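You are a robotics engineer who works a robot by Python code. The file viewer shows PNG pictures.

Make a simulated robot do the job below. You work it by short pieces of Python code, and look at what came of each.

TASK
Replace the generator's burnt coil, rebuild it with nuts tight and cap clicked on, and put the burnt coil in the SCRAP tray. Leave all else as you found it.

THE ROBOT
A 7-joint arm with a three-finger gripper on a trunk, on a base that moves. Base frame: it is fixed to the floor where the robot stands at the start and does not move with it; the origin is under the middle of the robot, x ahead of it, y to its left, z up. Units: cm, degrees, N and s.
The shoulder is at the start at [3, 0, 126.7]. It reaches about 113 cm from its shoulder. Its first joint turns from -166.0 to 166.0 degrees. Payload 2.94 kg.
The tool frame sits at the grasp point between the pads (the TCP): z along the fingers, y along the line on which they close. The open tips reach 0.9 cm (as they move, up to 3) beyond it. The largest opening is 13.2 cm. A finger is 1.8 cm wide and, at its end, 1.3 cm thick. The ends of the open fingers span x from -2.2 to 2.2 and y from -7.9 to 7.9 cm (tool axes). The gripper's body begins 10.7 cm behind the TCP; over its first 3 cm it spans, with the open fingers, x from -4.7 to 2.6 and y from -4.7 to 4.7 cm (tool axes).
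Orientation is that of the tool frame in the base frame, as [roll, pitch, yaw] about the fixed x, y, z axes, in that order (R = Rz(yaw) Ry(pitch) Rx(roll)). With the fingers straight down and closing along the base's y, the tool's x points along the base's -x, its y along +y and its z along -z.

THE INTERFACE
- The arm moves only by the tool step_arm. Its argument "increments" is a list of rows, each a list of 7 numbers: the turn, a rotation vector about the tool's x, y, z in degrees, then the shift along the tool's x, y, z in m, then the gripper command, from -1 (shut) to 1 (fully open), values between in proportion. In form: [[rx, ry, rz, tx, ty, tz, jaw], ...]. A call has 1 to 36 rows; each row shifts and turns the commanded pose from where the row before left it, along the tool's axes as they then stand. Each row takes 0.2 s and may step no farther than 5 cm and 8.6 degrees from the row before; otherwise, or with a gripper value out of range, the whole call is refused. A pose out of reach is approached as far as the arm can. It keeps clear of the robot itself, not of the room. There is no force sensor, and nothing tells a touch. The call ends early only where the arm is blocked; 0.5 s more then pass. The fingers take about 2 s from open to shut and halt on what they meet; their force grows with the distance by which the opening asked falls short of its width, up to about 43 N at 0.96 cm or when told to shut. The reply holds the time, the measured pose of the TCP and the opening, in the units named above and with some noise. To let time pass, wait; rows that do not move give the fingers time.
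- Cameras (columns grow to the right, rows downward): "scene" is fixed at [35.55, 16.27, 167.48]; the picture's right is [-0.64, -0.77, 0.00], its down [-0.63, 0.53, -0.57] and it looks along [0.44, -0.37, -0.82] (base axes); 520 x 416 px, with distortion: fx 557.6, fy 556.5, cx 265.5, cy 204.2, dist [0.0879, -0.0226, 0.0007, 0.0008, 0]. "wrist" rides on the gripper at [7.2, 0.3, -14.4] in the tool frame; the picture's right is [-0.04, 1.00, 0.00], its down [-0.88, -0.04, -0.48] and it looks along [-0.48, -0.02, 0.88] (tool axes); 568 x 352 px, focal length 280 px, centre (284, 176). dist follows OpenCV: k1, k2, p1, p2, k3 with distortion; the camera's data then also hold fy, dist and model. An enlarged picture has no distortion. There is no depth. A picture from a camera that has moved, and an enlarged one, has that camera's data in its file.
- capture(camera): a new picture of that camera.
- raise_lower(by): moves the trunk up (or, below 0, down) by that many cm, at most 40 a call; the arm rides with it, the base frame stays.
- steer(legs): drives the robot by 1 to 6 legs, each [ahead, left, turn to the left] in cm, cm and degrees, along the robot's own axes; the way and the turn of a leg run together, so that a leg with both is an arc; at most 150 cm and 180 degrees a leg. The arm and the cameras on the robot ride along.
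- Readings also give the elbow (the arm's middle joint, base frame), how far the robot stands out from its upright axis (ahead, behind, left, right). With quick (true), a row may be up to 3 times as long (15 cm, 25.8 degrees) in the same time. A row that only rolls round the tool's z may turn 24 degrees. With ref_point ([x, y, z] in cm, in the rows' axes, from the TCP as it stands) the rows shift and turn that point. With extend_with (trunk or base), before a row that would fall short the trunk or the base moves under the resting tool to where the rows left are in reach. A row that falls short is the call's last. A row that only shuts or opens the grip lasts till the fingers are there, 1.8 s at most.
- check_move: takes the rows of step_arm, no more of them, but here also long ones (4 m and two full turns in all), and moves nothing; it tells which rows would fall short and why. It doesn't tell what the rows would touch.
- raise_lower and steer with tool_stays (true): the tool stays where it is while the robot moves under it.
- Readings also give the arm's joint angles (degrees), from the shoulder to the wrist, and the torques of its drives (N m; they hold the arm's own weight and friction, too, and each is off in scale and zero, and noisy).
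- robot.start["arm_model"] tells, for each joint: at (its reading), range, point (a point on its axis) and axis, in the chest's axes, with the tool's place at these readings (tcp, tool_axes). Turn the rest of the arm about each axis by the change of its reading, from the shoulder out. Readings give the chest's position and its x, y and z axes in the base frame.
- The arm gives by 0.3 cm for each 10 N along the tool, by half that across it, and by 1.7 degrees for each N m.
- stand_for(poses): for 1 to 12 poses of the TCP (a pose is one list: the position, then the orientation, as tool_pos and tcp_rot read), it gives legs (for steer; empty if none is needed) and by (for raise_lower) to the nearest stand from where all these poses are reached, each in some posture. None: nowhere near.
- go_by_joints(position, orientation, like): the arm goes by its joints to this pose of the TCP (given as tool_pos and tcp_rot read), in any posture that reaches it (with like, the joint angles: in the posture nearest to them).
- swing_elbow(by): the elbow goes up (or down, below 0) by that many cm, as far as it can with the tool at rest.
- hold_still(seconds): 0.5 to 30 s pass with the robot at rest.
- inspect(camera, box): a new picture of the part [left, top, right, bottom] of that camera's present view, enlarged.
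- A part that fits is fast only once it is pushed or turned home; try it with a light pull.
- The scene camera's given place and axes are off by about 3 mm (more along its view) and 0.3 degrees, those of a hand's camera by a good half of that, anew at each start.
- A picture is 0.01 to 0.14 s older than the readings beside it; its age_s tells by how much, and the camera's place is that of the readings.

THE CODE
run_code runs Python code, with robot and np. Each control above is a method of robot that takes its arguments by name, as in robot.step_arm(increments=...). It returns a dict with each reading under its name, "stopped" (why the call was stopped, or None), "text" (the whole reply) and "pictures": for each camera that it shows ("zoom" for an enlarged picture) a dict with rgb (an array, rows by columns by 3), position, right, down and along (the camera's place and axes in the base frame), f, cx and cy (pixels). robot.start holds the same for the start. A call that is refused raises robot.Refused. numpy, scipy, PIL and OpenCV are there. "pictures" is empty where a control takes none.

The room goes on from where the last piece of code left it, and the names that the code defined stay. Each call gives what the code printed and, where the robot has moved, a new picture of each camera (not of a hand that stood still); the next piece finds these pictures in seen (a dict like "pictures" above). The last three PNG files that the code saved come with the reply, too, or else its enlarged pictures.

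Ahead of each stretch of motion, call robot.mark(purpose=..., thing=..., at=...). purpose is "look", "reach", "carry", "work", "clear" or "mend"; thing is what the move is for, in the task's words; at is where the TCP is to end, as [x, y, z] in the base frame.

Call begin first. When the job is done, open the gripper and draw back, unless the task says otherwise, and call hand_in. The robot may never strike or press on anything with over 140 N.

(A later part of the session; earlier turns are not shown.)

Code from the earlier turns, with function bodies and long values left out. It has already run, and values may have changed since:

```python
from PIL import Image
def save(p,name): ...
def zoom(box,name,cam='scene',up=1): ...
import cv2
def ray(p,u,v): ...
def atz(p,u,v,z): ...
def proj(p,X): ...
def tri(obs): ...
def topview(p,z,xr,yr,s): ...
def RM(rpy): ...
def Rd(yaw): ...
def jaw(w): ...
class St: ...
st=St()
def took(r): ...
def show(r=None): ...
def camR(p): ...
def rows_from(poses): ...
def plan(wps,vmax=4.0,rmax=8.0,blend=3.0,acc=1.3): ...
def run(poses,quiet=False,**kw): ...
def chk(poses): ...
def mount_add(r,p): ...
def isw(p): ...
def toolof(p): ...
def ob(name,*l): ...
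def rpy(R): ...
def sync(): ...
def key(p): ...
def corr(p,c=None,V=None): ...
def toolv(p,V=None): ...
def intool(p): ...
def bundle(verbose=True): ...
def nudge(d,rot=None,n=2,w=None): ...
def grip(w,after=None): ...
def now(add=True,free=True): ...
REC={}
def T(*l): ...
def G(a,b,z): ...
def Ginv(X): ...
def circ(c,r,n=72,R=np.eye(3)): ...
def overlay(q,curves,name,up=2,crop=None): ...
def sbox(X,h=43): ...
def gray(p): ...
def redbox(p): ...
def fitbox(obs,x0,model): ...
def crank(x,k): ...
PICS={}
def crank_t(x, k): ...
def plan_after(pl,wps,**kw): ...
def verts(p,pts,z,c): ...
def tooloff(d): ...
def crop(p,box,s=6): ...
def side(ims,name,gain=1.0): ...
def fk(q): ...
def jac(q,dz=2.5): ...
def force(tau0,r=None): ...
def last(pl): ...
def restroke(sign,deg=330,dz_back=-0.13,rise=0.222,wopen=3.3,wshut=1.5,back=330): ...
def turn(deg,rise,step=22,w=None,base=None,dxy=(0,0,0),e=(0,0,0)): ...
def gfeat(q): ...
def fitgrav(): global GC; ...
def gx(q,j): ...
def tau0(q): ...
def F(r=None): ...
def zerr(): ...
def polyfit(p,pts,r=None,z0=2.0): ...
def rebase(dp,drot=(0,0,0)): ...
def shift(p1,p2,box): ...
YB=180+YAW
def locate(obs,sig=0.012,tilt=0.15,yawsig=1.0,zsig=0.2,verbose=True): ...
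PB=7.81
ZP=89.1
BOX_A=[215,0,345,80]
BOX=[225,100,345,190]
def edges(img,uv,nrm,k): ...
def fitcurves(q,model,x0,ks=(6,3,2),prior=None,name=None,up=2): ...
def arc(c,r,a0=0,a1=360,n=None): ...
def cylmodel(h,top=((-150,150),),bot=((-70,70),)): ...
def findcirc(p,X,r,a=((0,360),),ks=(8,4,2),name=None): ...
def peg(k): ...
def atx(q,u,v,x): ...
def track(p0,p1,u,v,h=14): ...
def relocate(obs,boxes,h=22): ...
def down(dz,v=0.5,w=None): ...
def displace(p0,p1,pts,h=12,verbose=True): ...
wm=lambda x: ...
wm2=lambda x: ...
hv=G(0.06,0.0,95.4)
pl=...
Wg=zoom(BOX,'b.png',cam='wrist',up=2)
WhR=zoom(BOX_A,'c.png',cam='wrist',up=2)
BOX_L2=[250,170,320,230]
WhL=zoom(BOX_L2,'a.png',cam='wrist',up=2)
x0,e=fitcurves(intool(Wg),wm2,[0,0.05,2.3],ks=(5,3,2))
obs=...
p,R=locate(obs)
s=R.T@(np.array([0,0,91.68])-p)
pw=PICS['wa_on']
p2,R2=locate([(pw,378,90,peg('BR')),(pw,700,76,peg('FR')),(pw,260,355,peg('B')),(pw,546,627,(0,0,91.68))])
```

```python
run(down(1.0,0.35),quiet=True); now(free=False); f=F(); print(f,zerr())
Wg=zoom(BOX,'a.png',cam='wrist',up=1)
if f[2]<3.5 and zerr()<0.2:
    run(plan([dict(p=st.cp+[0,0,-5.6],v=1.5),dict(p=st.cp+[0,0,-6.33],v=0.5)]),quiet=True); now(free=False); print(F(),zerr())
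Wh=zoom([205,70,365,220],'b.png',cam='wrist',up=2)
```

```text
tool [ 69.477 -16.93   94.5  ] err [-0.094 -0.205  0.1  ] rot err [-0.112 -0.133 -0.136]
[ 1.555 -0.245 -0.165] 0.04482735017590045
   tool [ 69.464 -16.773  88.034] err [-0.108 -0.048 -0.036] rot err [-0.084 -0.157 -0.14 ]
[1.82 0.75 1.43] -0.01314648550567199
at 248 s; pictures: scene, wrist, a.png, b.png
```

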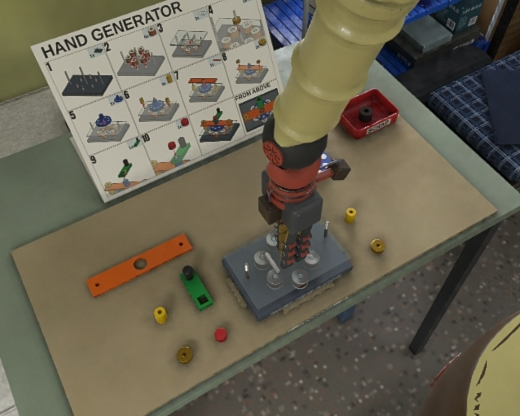

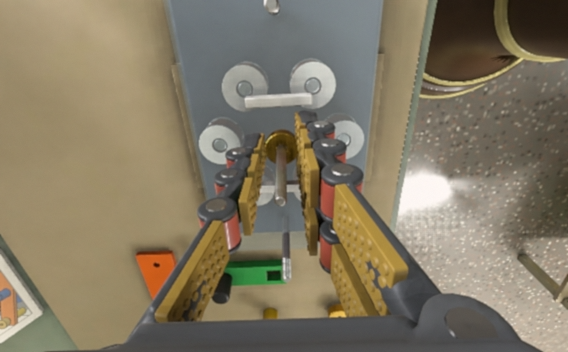

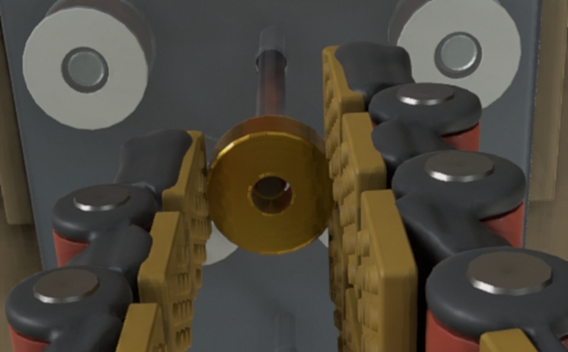

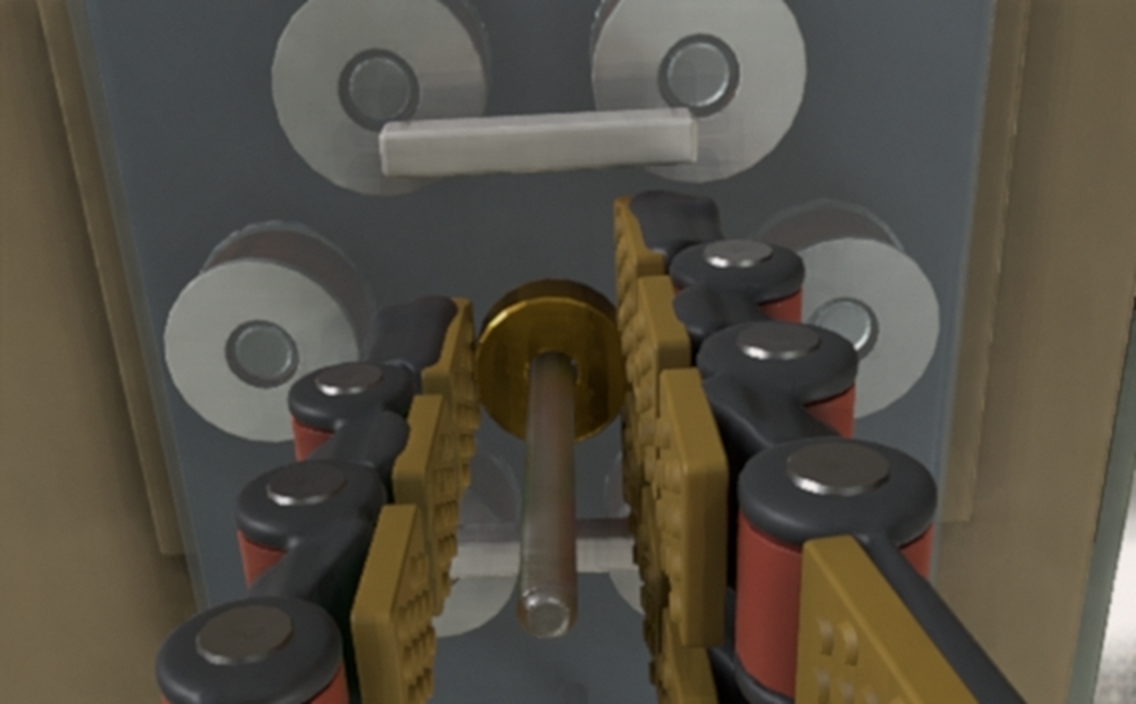

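```python
robot.mark(purpose='clear',thing='washer',at=list(st.cp+[0,0,7]))
run(grip(3.6,nudge([0,0,0.05],n=1)),quiet=True)
tgt=REC['rot_off'][0]+[0.05,0.03,0.0]
robot.mark(purpose='reach',thing='rotor',at=list(tgt))
pl=plan([dict(p=st.cp+[0,0,6.2],v=3,b=.3),dict(p=st.cp+[0,0,8.6],b=2),dict(p=tgt+[0,0,8.5],R=Rd(YB+90),b=4),dict(p=tgt+[0,0,2.5],v=2.5,b=.3),dict(p=tgt,v=1.2)])
print(np.array([[*Ginv(p[0]),rpy(p[1])[2],p[2]] for p in pl]))
run(pl); now()
BOX_RO=[215,110,345,200]
Ws=zoom(BOX_RO,'a.png',cam='wrist',up=2); Ws2=zoom([205,65,365,205],'b.png',cam='wrist',up=2)
```

```text
[[  0.06    0.     88.914 -99.3     3.6  ]
 [  0.06    0.     91.016 -99.3     3.6  ]
 [  0.06    0.     93.895 -99.3     3.6  ]
 [  0.882  -0.787  96.508 -99.3     3.6  ]
 [  3.654  -3.442  96.133 -99.3     3.6  ]
 [  6.427  -6.096  95.758 -99.3     3.6  ]
 [  9.2    -8.751  95.382 -99.3     3.6  ]
 [ 11.973 -11.406  95.007 -99.3     3.6  ]
 [ 14.713 -14.03   94.636 -99.3     3.6  ]
 [ 16.591 -15.829  93.501 -99.3     3.6  ]
 [ 17.044 -16.262  91.221 -99.3     3.6  ]
 [ 17.044 -16.262  89.003 -99.3     3.6  ]
 [ 17.044 -16.262  87.71  -99.3     3.6  ]
 [ 17.044 -16.262  86.553 -99.3     3.6  ]
 [ 17.044 -16.262  85.82  -99.3     3.6  ]]
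t 252.6 pos [ 83.67 -35.55  85.84] rot [-179.9    0.   -99.4] w 3.65 stop None
   q [ 14.3  40.8  33.   74.8   0.1  31.  -95. ] tau [  1.59 -31.32 -21.11  -9.39   0.09   0.87   0.24] chest [ 20.31 -20.08 126.76]
   meas-cmd [-0.035 -0.032  0.02 ] [-0.016 -0.099 -0.1  ]
   tool [ 83.711 -35.661  85.674] err [ 0.006 -0.143 -0.146] rot err [ 0.01  -0.119 -0.199]
at 253 s; pictures: scene, wrist, a.png, b.png
```

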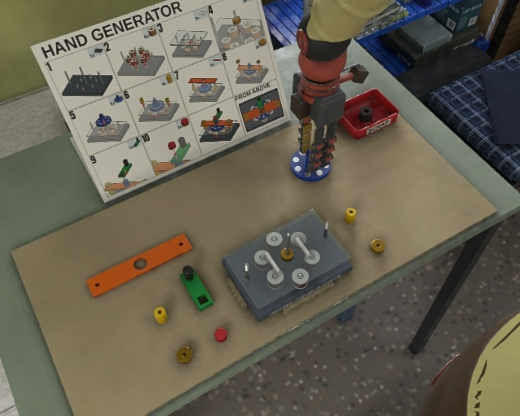

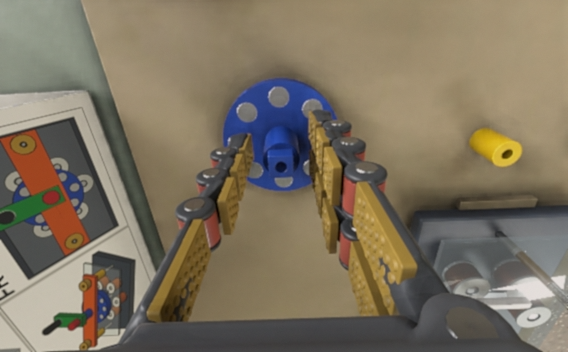

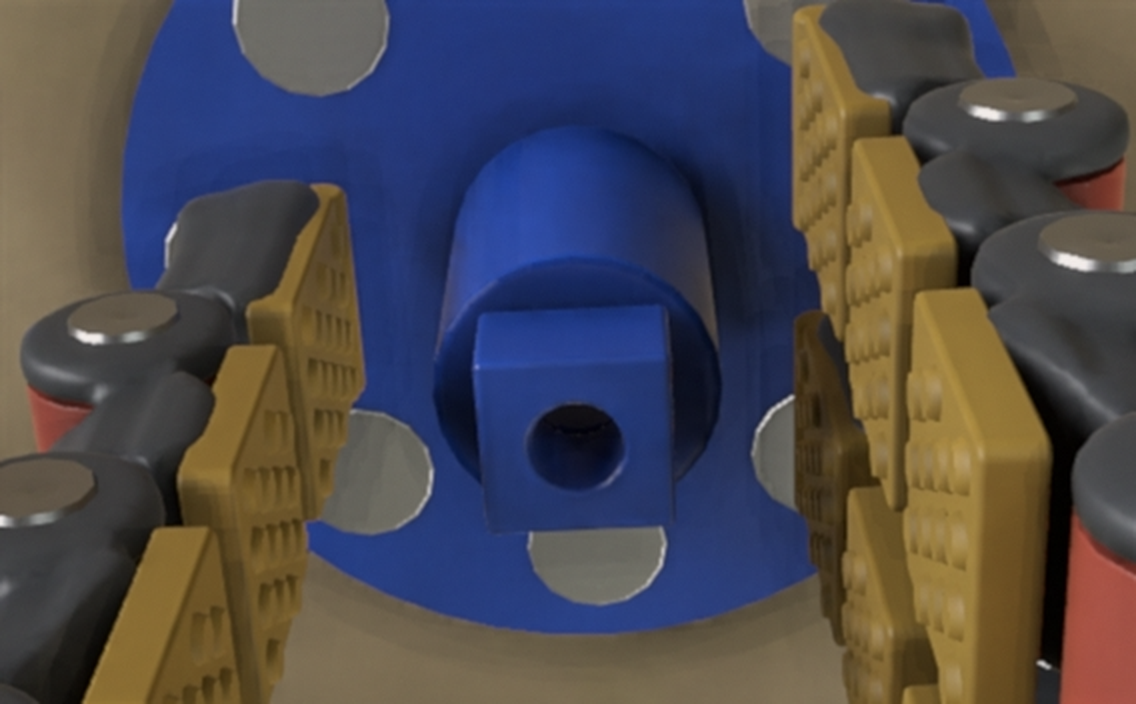

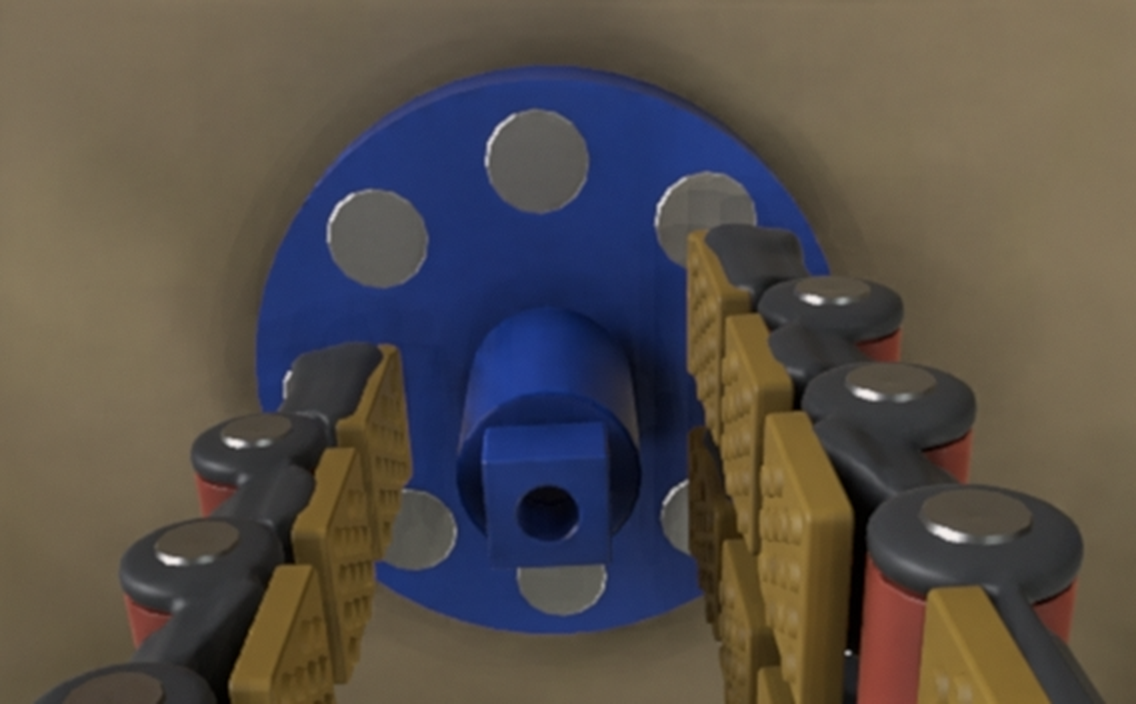

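```python
run(grip(1.2,nudge([0,-0.06,0],n=1)),quiet=True); now(free=False); print(st.w)
robot.mark(purpose='carry',thing='rotor',at=list(G(0,0,90.5)))
hv=G(0.08,-0.03,91.68+4.9+0.6)
pl=plan([dict(p=st.cp+[0,0,3],v=2,b=1),dict(p=G(15.5,-14.8,98.3),b=4.5),dict(p=hv+[0,0,1.5],R=Rd(YB+90),v=3.2,b=1.4),dict(p=hv,v=1.0)])
run(pl); now()
Wg=zoom(BOX_RO,'a.png',cam='wrist',up=2); Wh=zoom([185,0,385,230],'b.png',cam='wrist',up=2); WhR=zoom(BOX_A,'c.png',cam='wrist',up=2); WhL=robot.inspect(camera='wrist',box=BOX_L2)['pictures']['zoom']
```

```text
tool [ 83.731 -35.625  85.695] err [-0.033 -0.097 -0.125] rot err [ 0.03  -0.049 -0.177]
2.02
t 257.7 pos [ 69.55 -16.99  97.21] rot [-179.9   -0.1  -99.4] w 2.02 stop None
   q [ -3.8  11.9  39.2 102.8  -0.1  25.7 -76.7] tau [  1.52 -21.14 -19.18  -8.16   0.15   0.77   0.15] chest [ 20.04 -19.81 126.8 ]
   meas-cmd [-0.036 -0.233  0.03 ] [-0.115 -0.082 -0.1  ]
   tool [ 69.48  -16.947  97.193] err [-0.107 -0.19   0.013] rot err [-0.144 -0.038 -0.111]
at 258 s; pictures: scene, wrist, a.png, b.png, c.png
```

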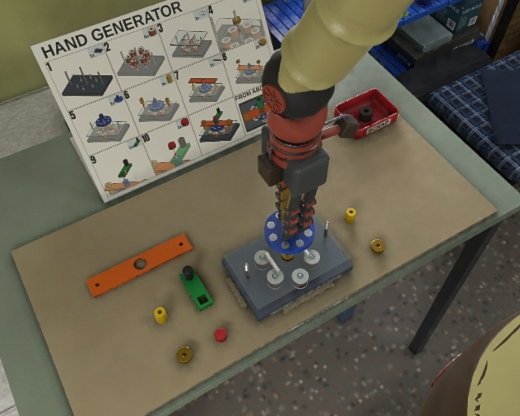

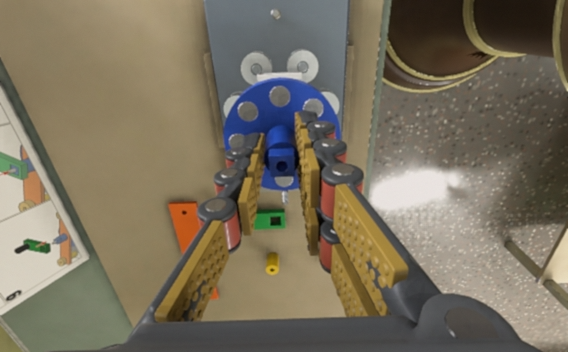

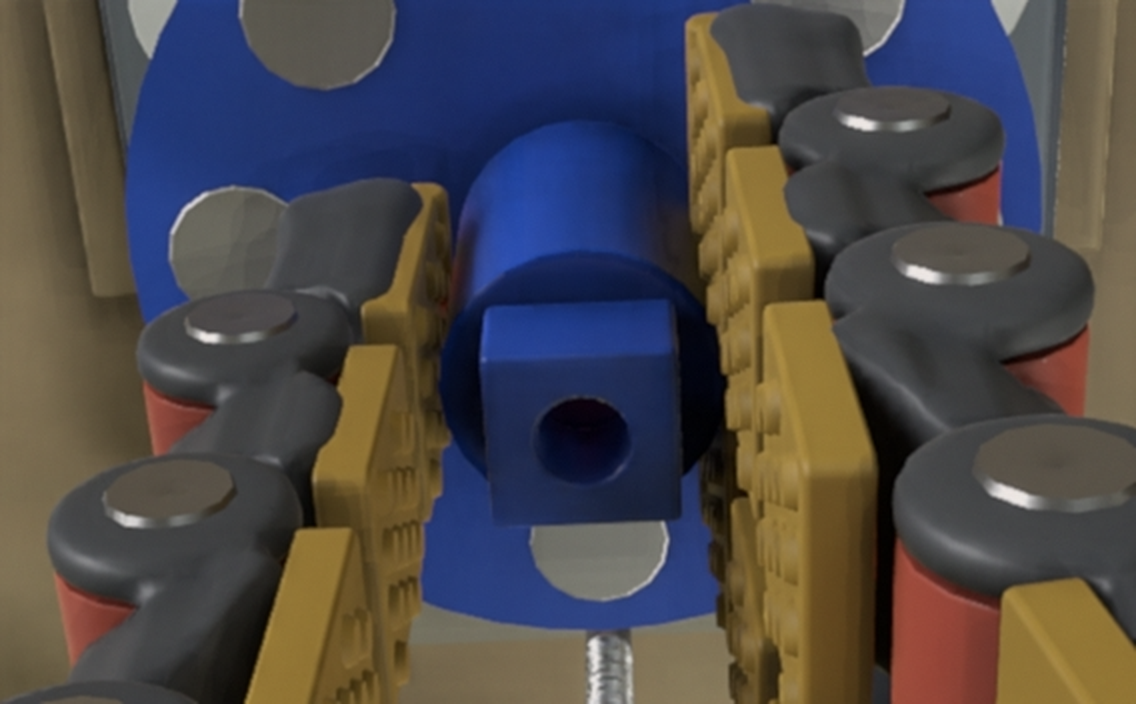

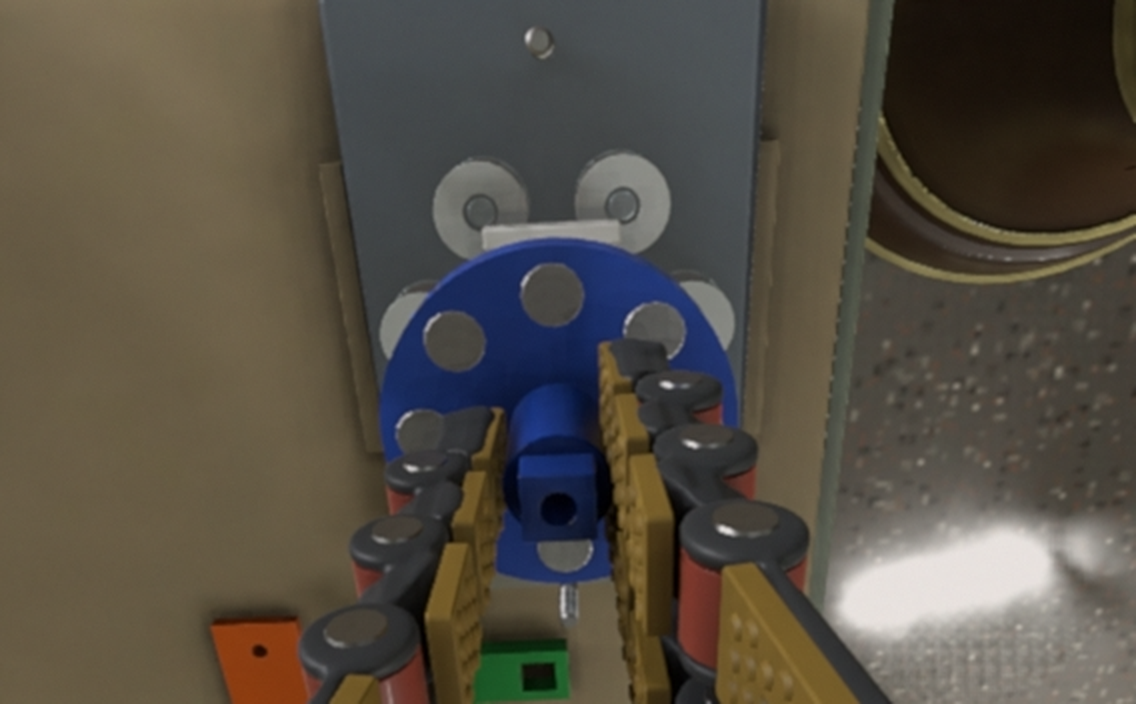

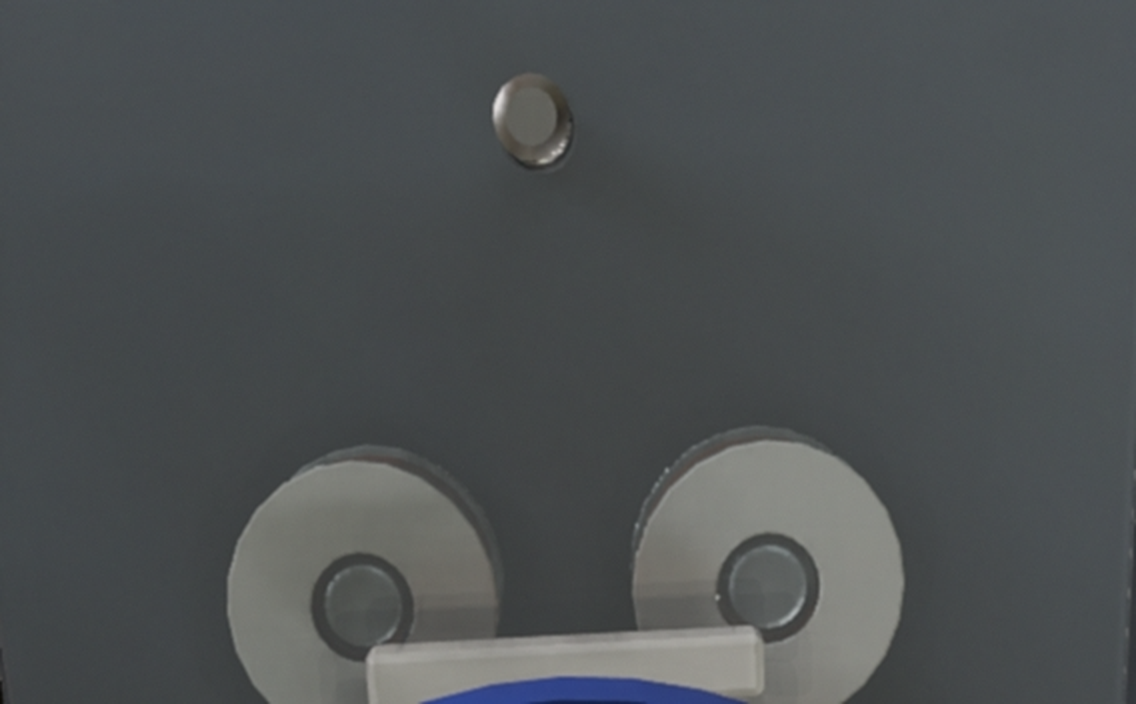

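```python
Wd=robot.inspect(camera='wrist',box=[205,65,365,205])['pictures']['zoom']
rm=lambda x:[arc(x[:3],4.0,-105,-60),arc(x[:3],4.0,163,197),arc(x[:3],4.0,58,75),arc(x[:3]+[0,0,1.0],4.0,-40,40)]+[arc(x[:3]+[2.95*np.cos(np.radians(a+x[3])),2.95*np.sin(np.radians(a+x[3])),0],0.63) for a in (0,-45)]
x,e=fitcurves(intool(Wd),rm,[0,0.05,3.9,0],ks=(5,3,2),name='a.png'); print('disc',x,e,'top hole',atz(intool(Wg),583/2,440/2,x[2]-3.93))
Image.fromarray(cv2.resize(np.asarray(WhL['rgb']).astype(np.uint8),None,fx=2,fy=2,interpolation=cv2.INTER_CUBIC)).save('b.png')
```

```text
disc [0.15  0.087 3.399 0.31 ] 0.29916139013939547 top hole [ 0.254  0.089 -0.531]
at 258 s; pictures: a.png, b.png
```

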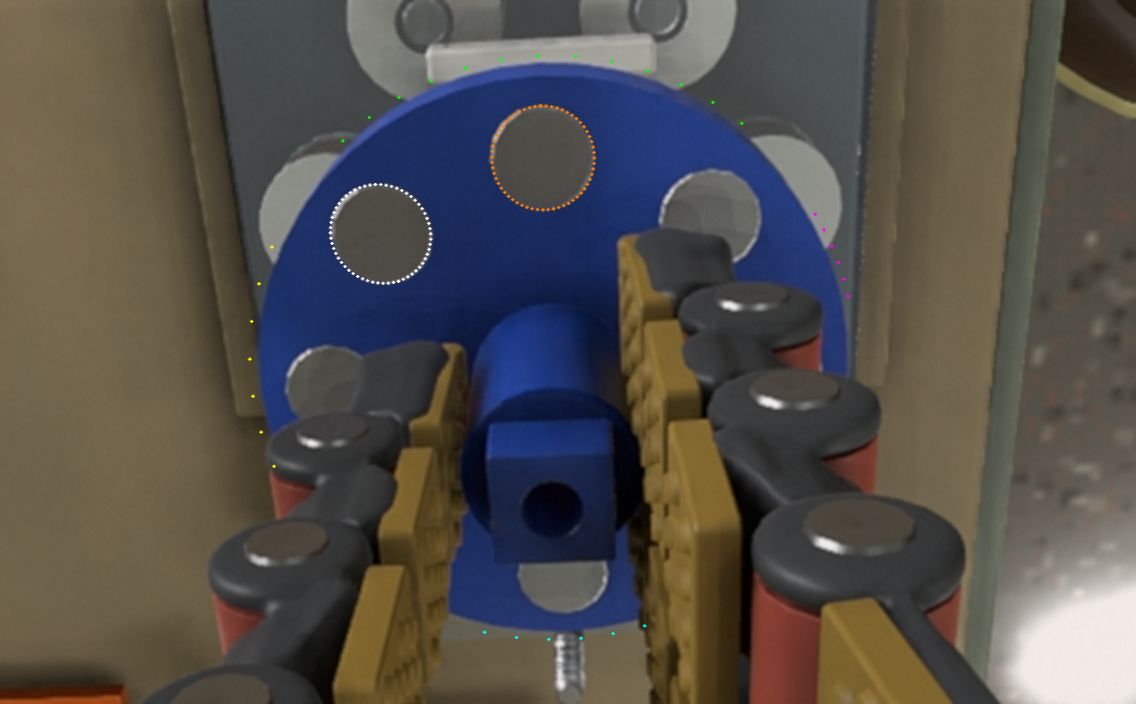

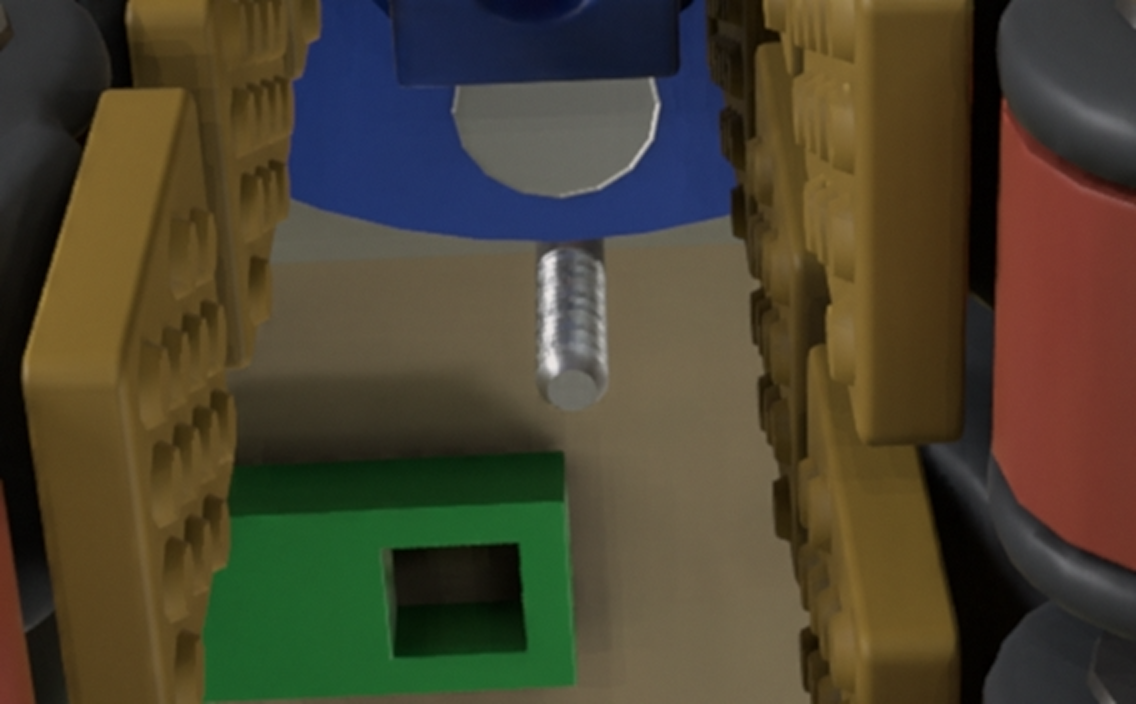

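```python
rm=lambda x:[arc(x[:3],4.0,-105,-60,20),arc(x[:3],4.0,163,197,20),arc(x[:3],4.0,58,75,12),arc(x[:3]+[0,0,1.0],4.0,-40,40,30)]
x,e=fitcurves(intool(Wd),rm,[0,0.05,3.9],ks=(4,3,2),name='a.png'); print('disc',x,e,'top hole',atz(intool(Wg),583/2,440/2,x[2]-3.93))
obs=[(WhR,531,116,(0,-PB,ZP)),(WhL,572,389,(0,PB,ZP)),(WhR,363,605,peg('BR')),(WhR,768,585,peg('FR'))]
p,R=locate(obs); s=R.T@(np.array([0,0,91.68])-p); print('shaft top in tool',s)
print('shift in hand against removal',track(PICS['rot_dn'],Wg,600,560,20),track(PICS['rot_dn'],Wg,318,40,22),track(PICS['rot_dn'],Wg,584,446,30))
side([np.asarray(PICS['rot_on_R']['rgb']),np.asarray(PICS['rot_on_L']['rgb'])],'b.png')
```

```text
disc [-0.015  0.083  3.904] 0.21680300562995225 top hole [ 0.002  0.078 -0.026]
tool in generator [ 0.007 -0.109 97.081] [-179.838   -0.088  -90.143] corr [ 0.002  0.125 -0.112  0.048 -0.102 -0.032] res [ 0.004 -0.004  0.003 -0.004 -0.007  0.    -0.001  0.008]
shaft top in tool [-0.117  0.023  5.401]
shift in hand against removal (np.float64(602.3398151397705), np.float64(554.0071437978186), 0.9936566352844238) (np.float64(315.67674419283867), np.int64(40), 0.7807913422584534) (np.float64(585.7575331181288), np.float64(439.54294523596764), 0.9704083800315857)
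at 258 s; pictures: a.png, b.png
```

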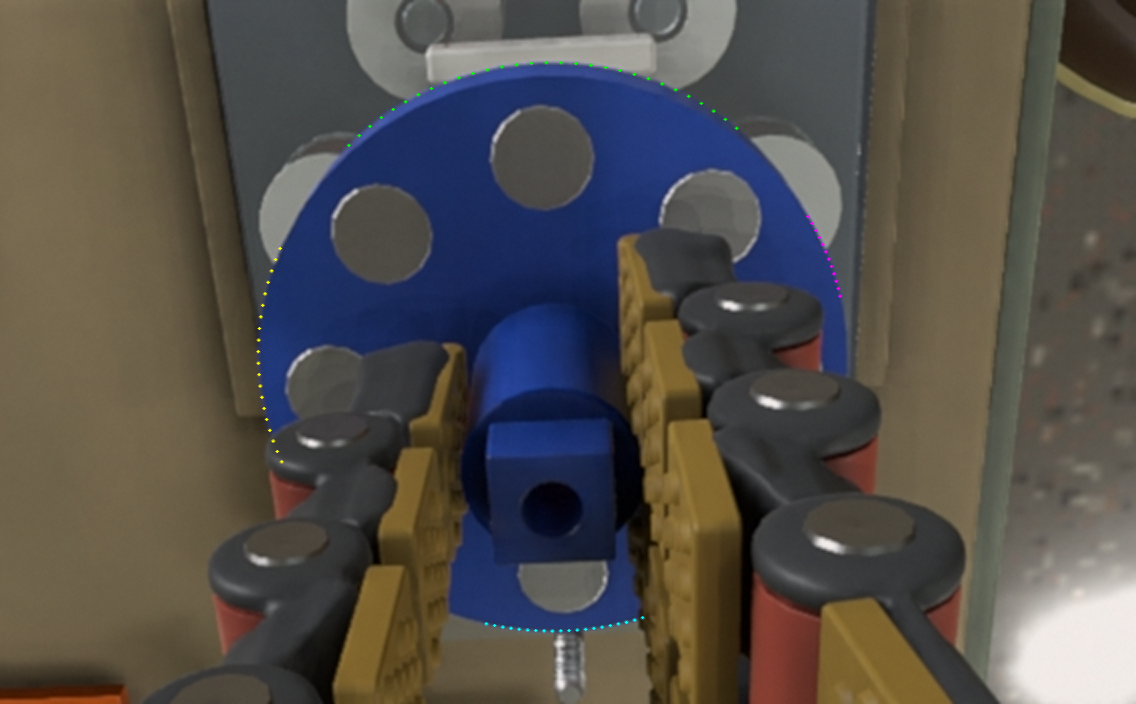

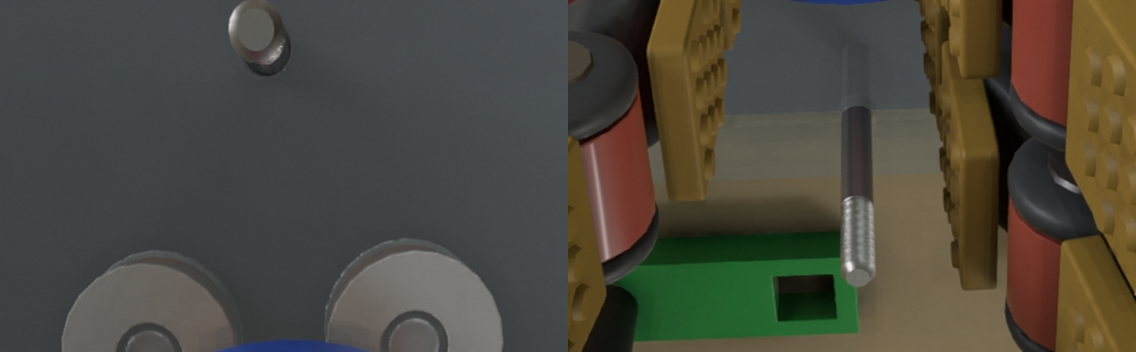

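```python
pl=nudge([-0.09,-0.055,0.2],n=1); pl=plan_after(pl,[dict(p=pl[-1][0]+[0,0,-0.75],v=0.3)])
run(pl,quiet=True); now(free=False); f=F(); print(f,zerr())
o2=relocate(obs,[(WhR,BOX_A),(WhL,BOX_L2)],h=24); p,R=locate(o2[:1]+o2[2:]+o2[1:2]); print('shaft top in tool',R.T@(np.array([0,0,91.68])-p))
if f[2]<3.5 and zerr()<0.2:
    run(plan([dict(p=st.cp+[0,0,-4.8],v=1.3),dict(p=st.cp+[0,0,-5.6],v=0.5)]),quiet=True); now(free=False); print(F(),zerr())
Wg=zoom(BOX_RO,'a.png',cam='wrist',up=2)
```

```text
tool [ 69.542 -16.935  96.19 ] err [-0.113 -0.257 -0.04 ] rot err [-0.181 -0.077 -0.047]
[ 0.721  0.567 -0.611] 0.014878576414723454
weak match (0, 7.81, 89.1) 0.7821155786514282
tool in generator [ 0.019  0.007 96.313] [-179.696   -0.247  -90.101] corr [-0.046  0.22   0.123 -0.081 -0.199 -0.053] res [ 0.009  0.01   0.013 -0.02  -0.029 -0.004  0.007  0.014]
shaft top in tool [-0.013  0.044  4.633]
   tool [ 69.564 -16.833  90.535] err [-0.091 -0.155 -0.095] rot err [-0.235 -0.166 -0.208]
[ 0.587 -0.316 -0.484] -0.05725166007746196
at 261 s; pictures: scene, wrist, a.png
```

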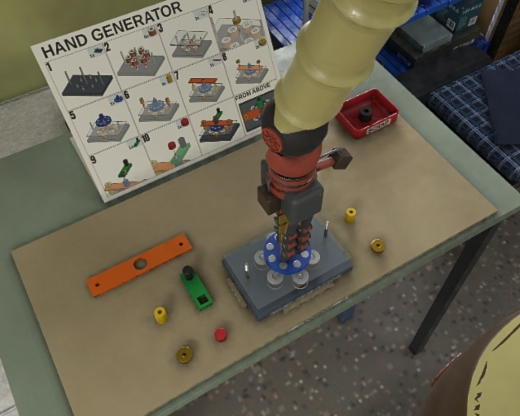

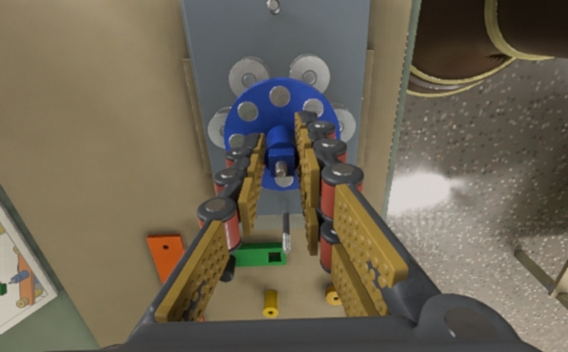

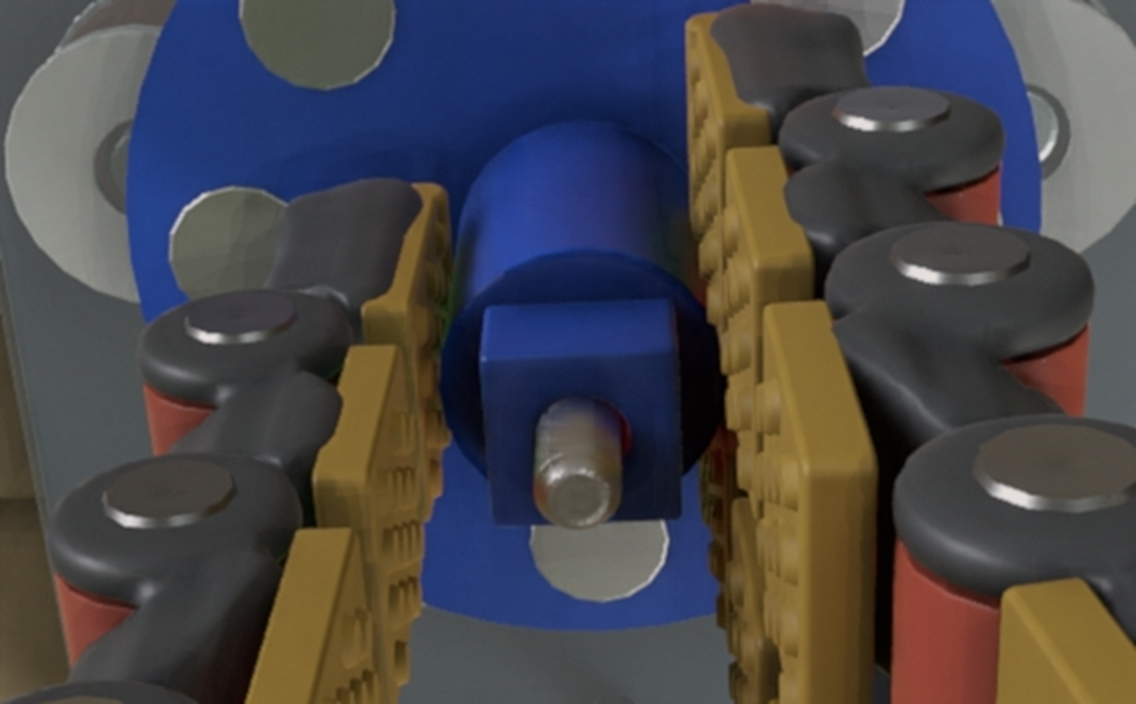

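```python
print(st.cp, Ginv(st.cp), st.cw)
for k in REC: 
    v=REC[k]
    try:
        print(k, np.round(Ginv(v[0]),2), np.round(rpy(v[1]),1))
    except Exception as e: print(k,type(v))
print(list(PICS.keys()))
r=now()
print(F(),zerr())
```

```text
[ 69.655 -16.677  90.63 ] [ 0.135  0.06  90.63 ] 1.2
cap_on [ 0.09 -0.03 93.97] [180.    0.1 170.8]
cap_off [-5.01 15.43 84.4 ] [180.    0.  170.8]
crank_on [ 2.4   0.02 92.9 ] [180.   0. 171.]
crank_off [ 3.99 15.45 84.  ] [180.    0.  170.8]
nutL_on [ 0.16  7.9  91.25] [180.    0.   34.6]
nutL_free [ 0.19  7.84 91.82] [-179.7    0.2   -1.3]
nutL_off [-5.03 22.18 83.99] [179.8   0.3 -91.3]
nutR_on [ 0.06 -7.76 91.26] [-180.    -0.3  121.9]
nutR_free [ 0.17 -7.71 91.87] [-179.8    0.1  -20.2]
nutR_off [ -4.96 -15.87  84.  ] [180.   0. -70.]
bridge_on [ 0.17 -0.4  90.37] [-180.     0.   -99.2]
bridge_up [ 0.17 -0.4  92.97] [-180.     0.   -99.2]
bridge_off [13.5  21.3  83.89] [-180.     0.   -99.3]
spL_on [-0.07  7.68 88.7 ] [-180.     0.   -99.3]
spL_off [ 2.5 22.5 84.8] [-180.     0.   -99.3]
spR_on [-0.02 -7.72 88.7 ] [-180.     0.   -99.3]
spR_off [  2.5 -15.3  84.8] [-180.     0.   -99.3]
rot_on [ 0.11 -0.13 90.57] [-180.     0.   -99.3]
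rot_off [ 17.   -16.3   85.82] [-180.     0.   -99.3]
wa_on [ 0.1 -0.1 87.9] [-180.     0.   -99.3]
wa_off [  8.3 -14.5  84. ] [-180.     0.   -99.3]
pl_on [-0.1  -0.07 87.7 ] [180.    0.  170.5]
pl_off [15.5  -0.   84.03] [-180.     0.   170.7]
coil_on [-4.07 -0.15 86.09] [ 180.     0.  -120.3]
['crank_dn', 'crank_rel', 'nutL_dn', 'nutL_rel', 'nutR_dn', 'nutR_rel', 'br_on_a', 'br_on_b', 'br_on_c', 'br_up_a', 'br_up_b', 'br_up_c', 'br_up_full', 'br_dn', 'br_rel', 'spL_on', 'spL_dn', 'spL_rel', 'spR_on', 'spR_dn', 'spR_rel', 'spare1', 'rot_on', 'rot_on_R', 'rot_on_L', 'rot_dn', 'rot_rel', 'wa_on', 'wa_dn', 'wa_rel', 'pl_on', 'pl_on2', 'pl_onR', 'pl_dn', 'pl_dn_c', 'pl_dn_R', 'pl_rel', 'coil_on']
   tool [ 69.564 -16.833  90.535] err [-0.091 -0.155 -0.095] rot err [-0.235 -0.166 -0.208]
[ 0.587 -0.316 -0.484] -0.05725166007746196
at 261 s; pictures: none, as the robot has not moved
```

```python
robot.mark(purpose="clear", thing="blue rotor", at=list(map(float,G(0.13,0.06,96))))
r=run(grip(3.6,nudge([0,0,0.1],n=1)))
q=zoom(BOX_RO,'a.png',cam='wrist',up=2)
PICS['rot_back']=q
side([PICS['rot_on']['rgb'],q['rgb']],'cmp.png')
q2=zoom([245,222,331,291],'b.png',up=2)
```

```text
t 262.0 pos [ 69.61 -16.65  90.55] rot [-179.9   -0.2  -99.4] w 3.56 stop None
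   q [ -4.1  18.7  42.5  99.1  -0.5  19.3 -76. ] tau [  2.3  -21.95 -18.3   -6.84   0.15   0.85   0.19] chest [ 20.05 -19.84 126.84]
   meas-cmd [-0.045  0.027  0.02 ] [-0.214 -0.066 -0.1  ]
at 262 s; pictures: scene, wrist, a.png, cmp.png, b.png
```

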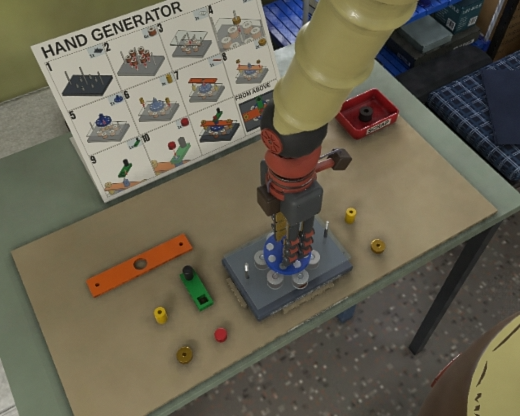

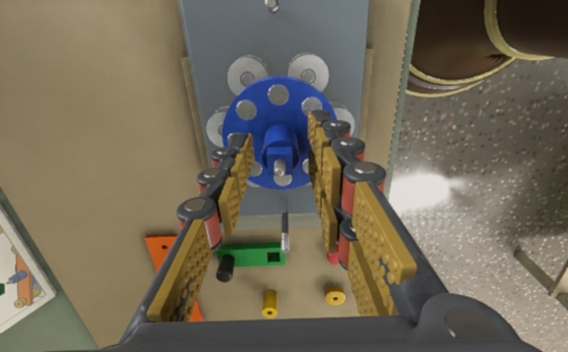

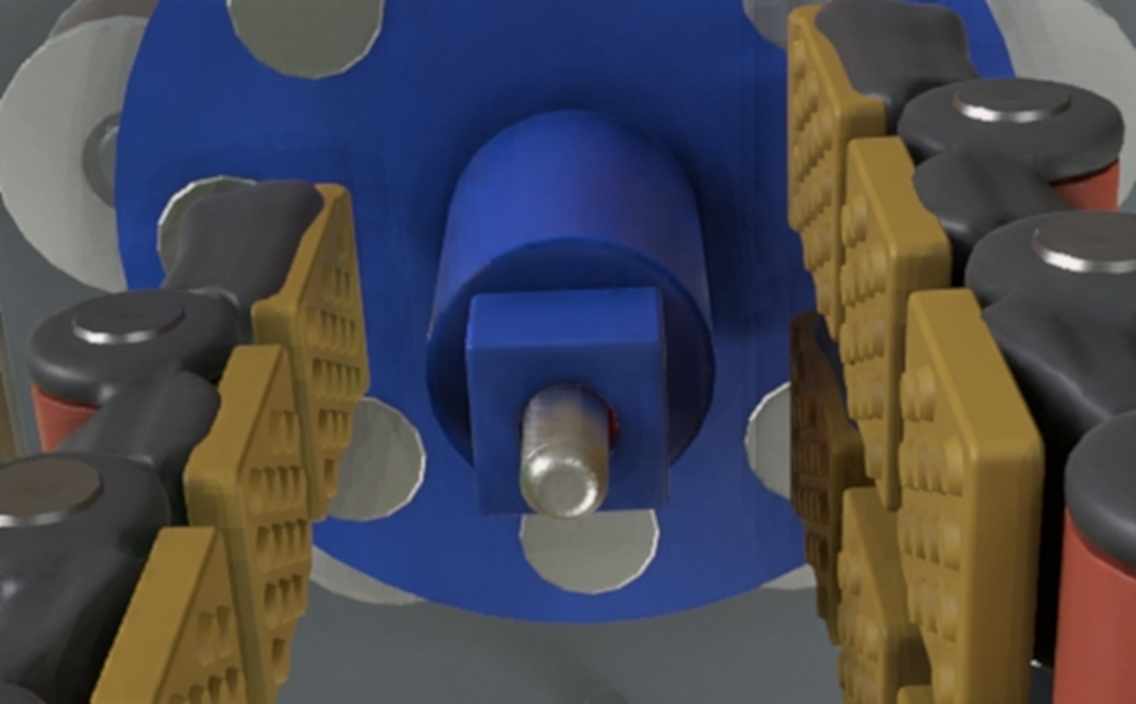

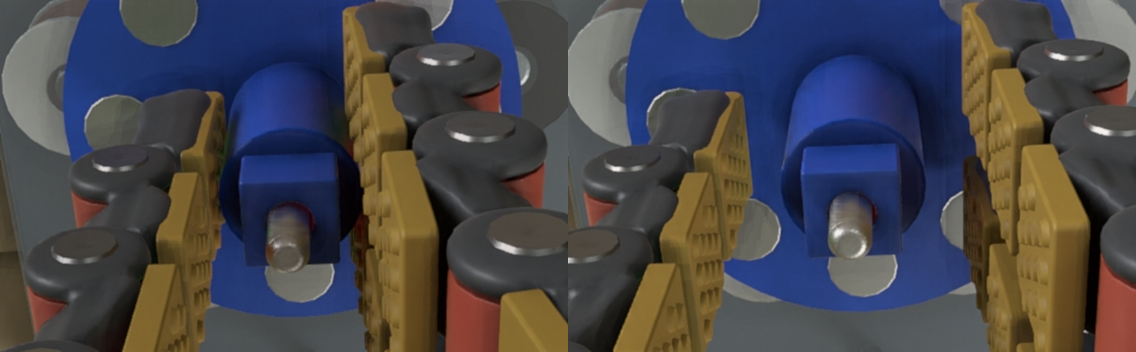

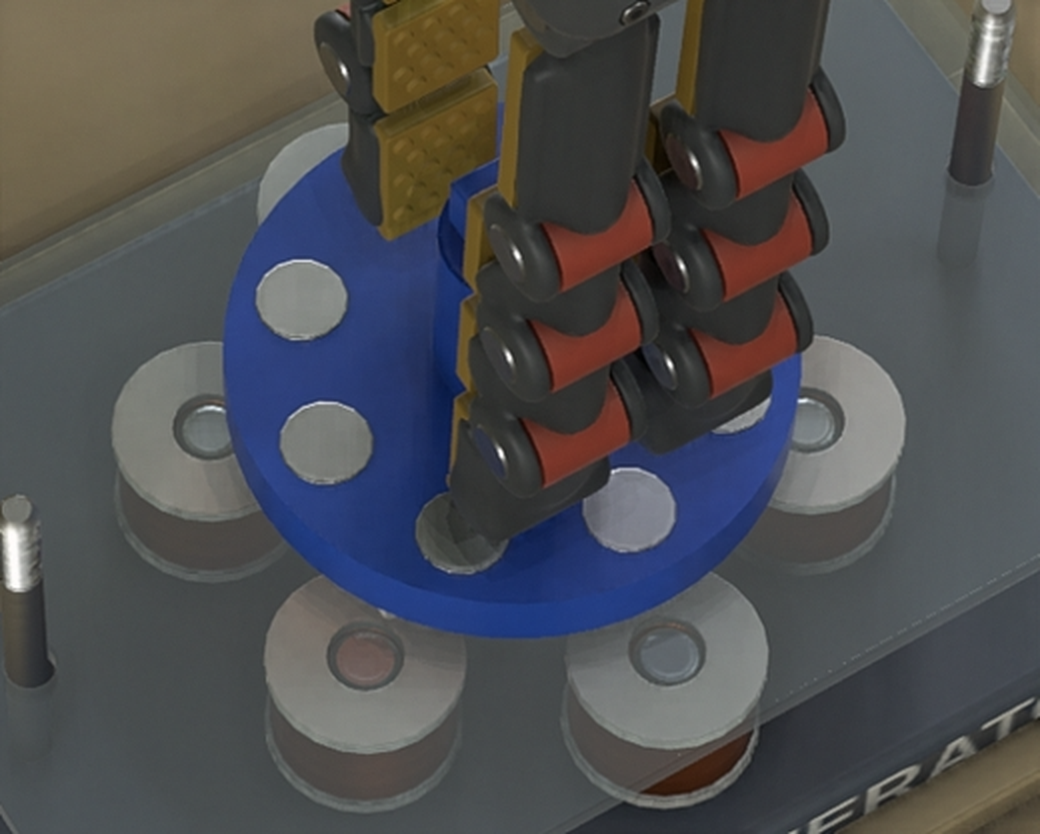

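```python
robot.mark(purpose="reach", thing="right yellow spacer", at=list(map(float,G(2.5,-15.3,84.8))))
R90=Rd(YB+90)
pl=plan([dict(p=G(0.13,0.06,95.5),R=R90,w=3.6,b=1.5),dict(p=G(2.5,-15.3,94.0),R=R90,w=3.4,b=3),dict(p=G(2.5,-15.3,88.0),R=R90,w=3.4,b=0.5),dict(p=G(2.5,-15.3,84.8),R=R90,w=3.4,v=1.5)],rmax=8.5)
r=run(pl)
q=zoom(BOX,'a.png',cam='wrist',up=2)
side([PICS['spR_dn']['rgb'],PICS['spR_rel']['rgb'],q['rgb']],'cmp.png')
```

```text
t 265.4 pos [ 69.27 -32.27  84.79] rot [-179.9    0.1  -99.3] w 3.44 stop None
   q [ 14.9  26.4  44.2  93.4   0.8  15.6 -96.3] tau [  1.05 -24.57 -17.8   -6.04   0.16   0.88   0.28] chest [ 20.16 -20.04 126.76]
   meas-cmd [-0.237 -0.052 -0.01 ] [ 0.083 -0.115 -0.   ]
at 265 s; pictures: scene, wrist, a.png, cmp.png
```

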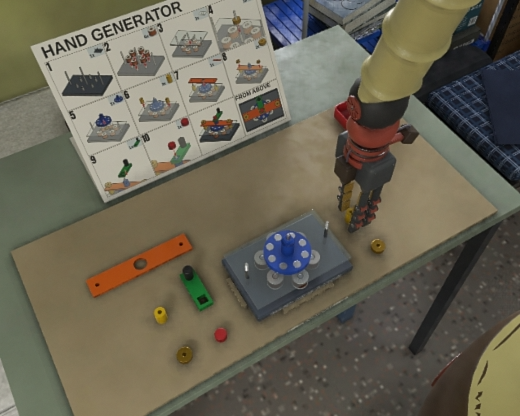

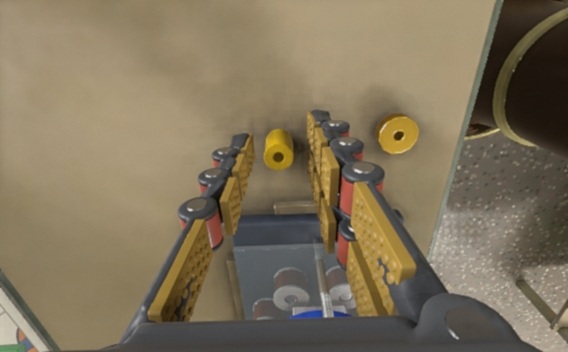

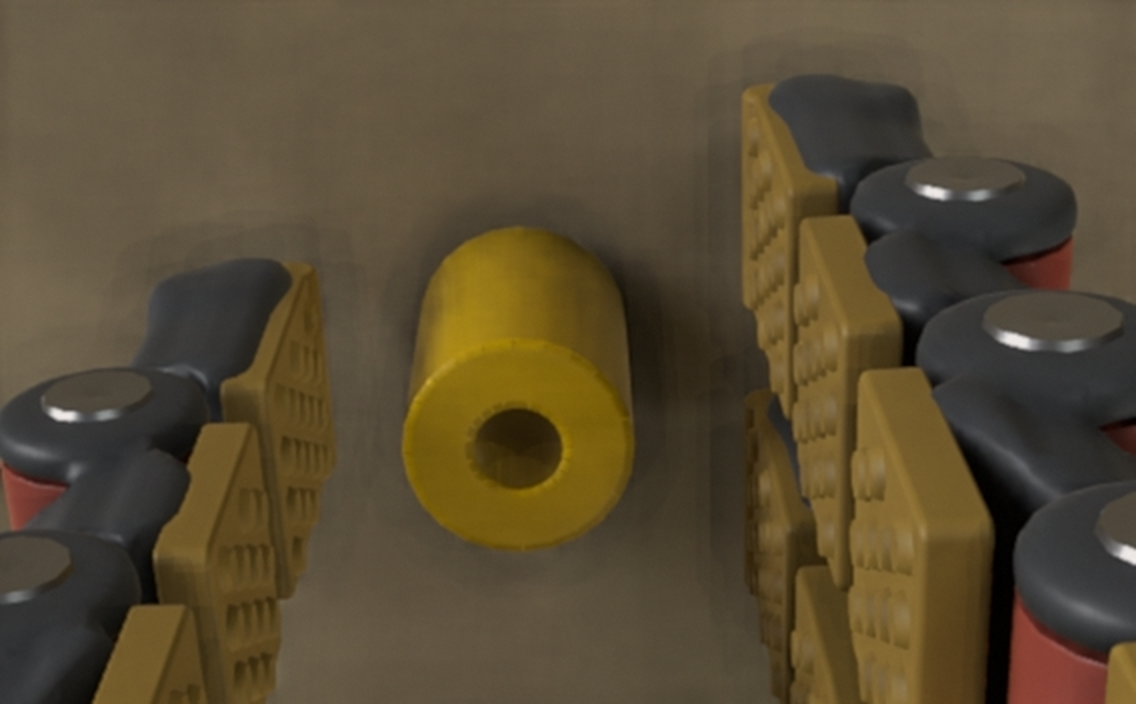

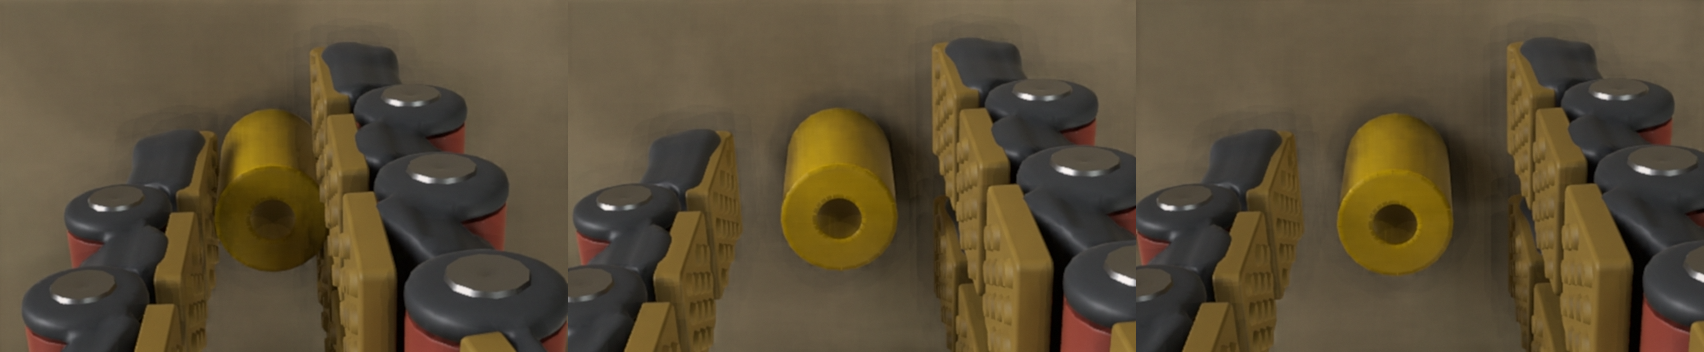

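```python
r=run(grip(0.9,nudge([-0.06,-0.17,0],n=1)))
q=zoom(BOX,'a.png',cam='wrist',up=2)
side([PICS['spR_dn']['rgb'],q['rgb']],'cmp.png')
PICS['spR_g2']=q
```

```text
t 266.7 pos [ 69.6  -32.16  84.82] rot [-179.9    0.1  -99.3] w 1.63 stop None
   q [ 14.7  26.6  44.   93.    0.7  16.  -96. ] tau [  1.8  -25.39 -17.38  -6.37   0.12   0.74   0.14] chest [ 20.16 -20.04 126.76]
   meas-cmd [-0.084  0.026  0.02 ] [ 0.083 -0.115 -0.   ]
at 267 s; pictures: scene, wrist, a.png, cmp.png
```

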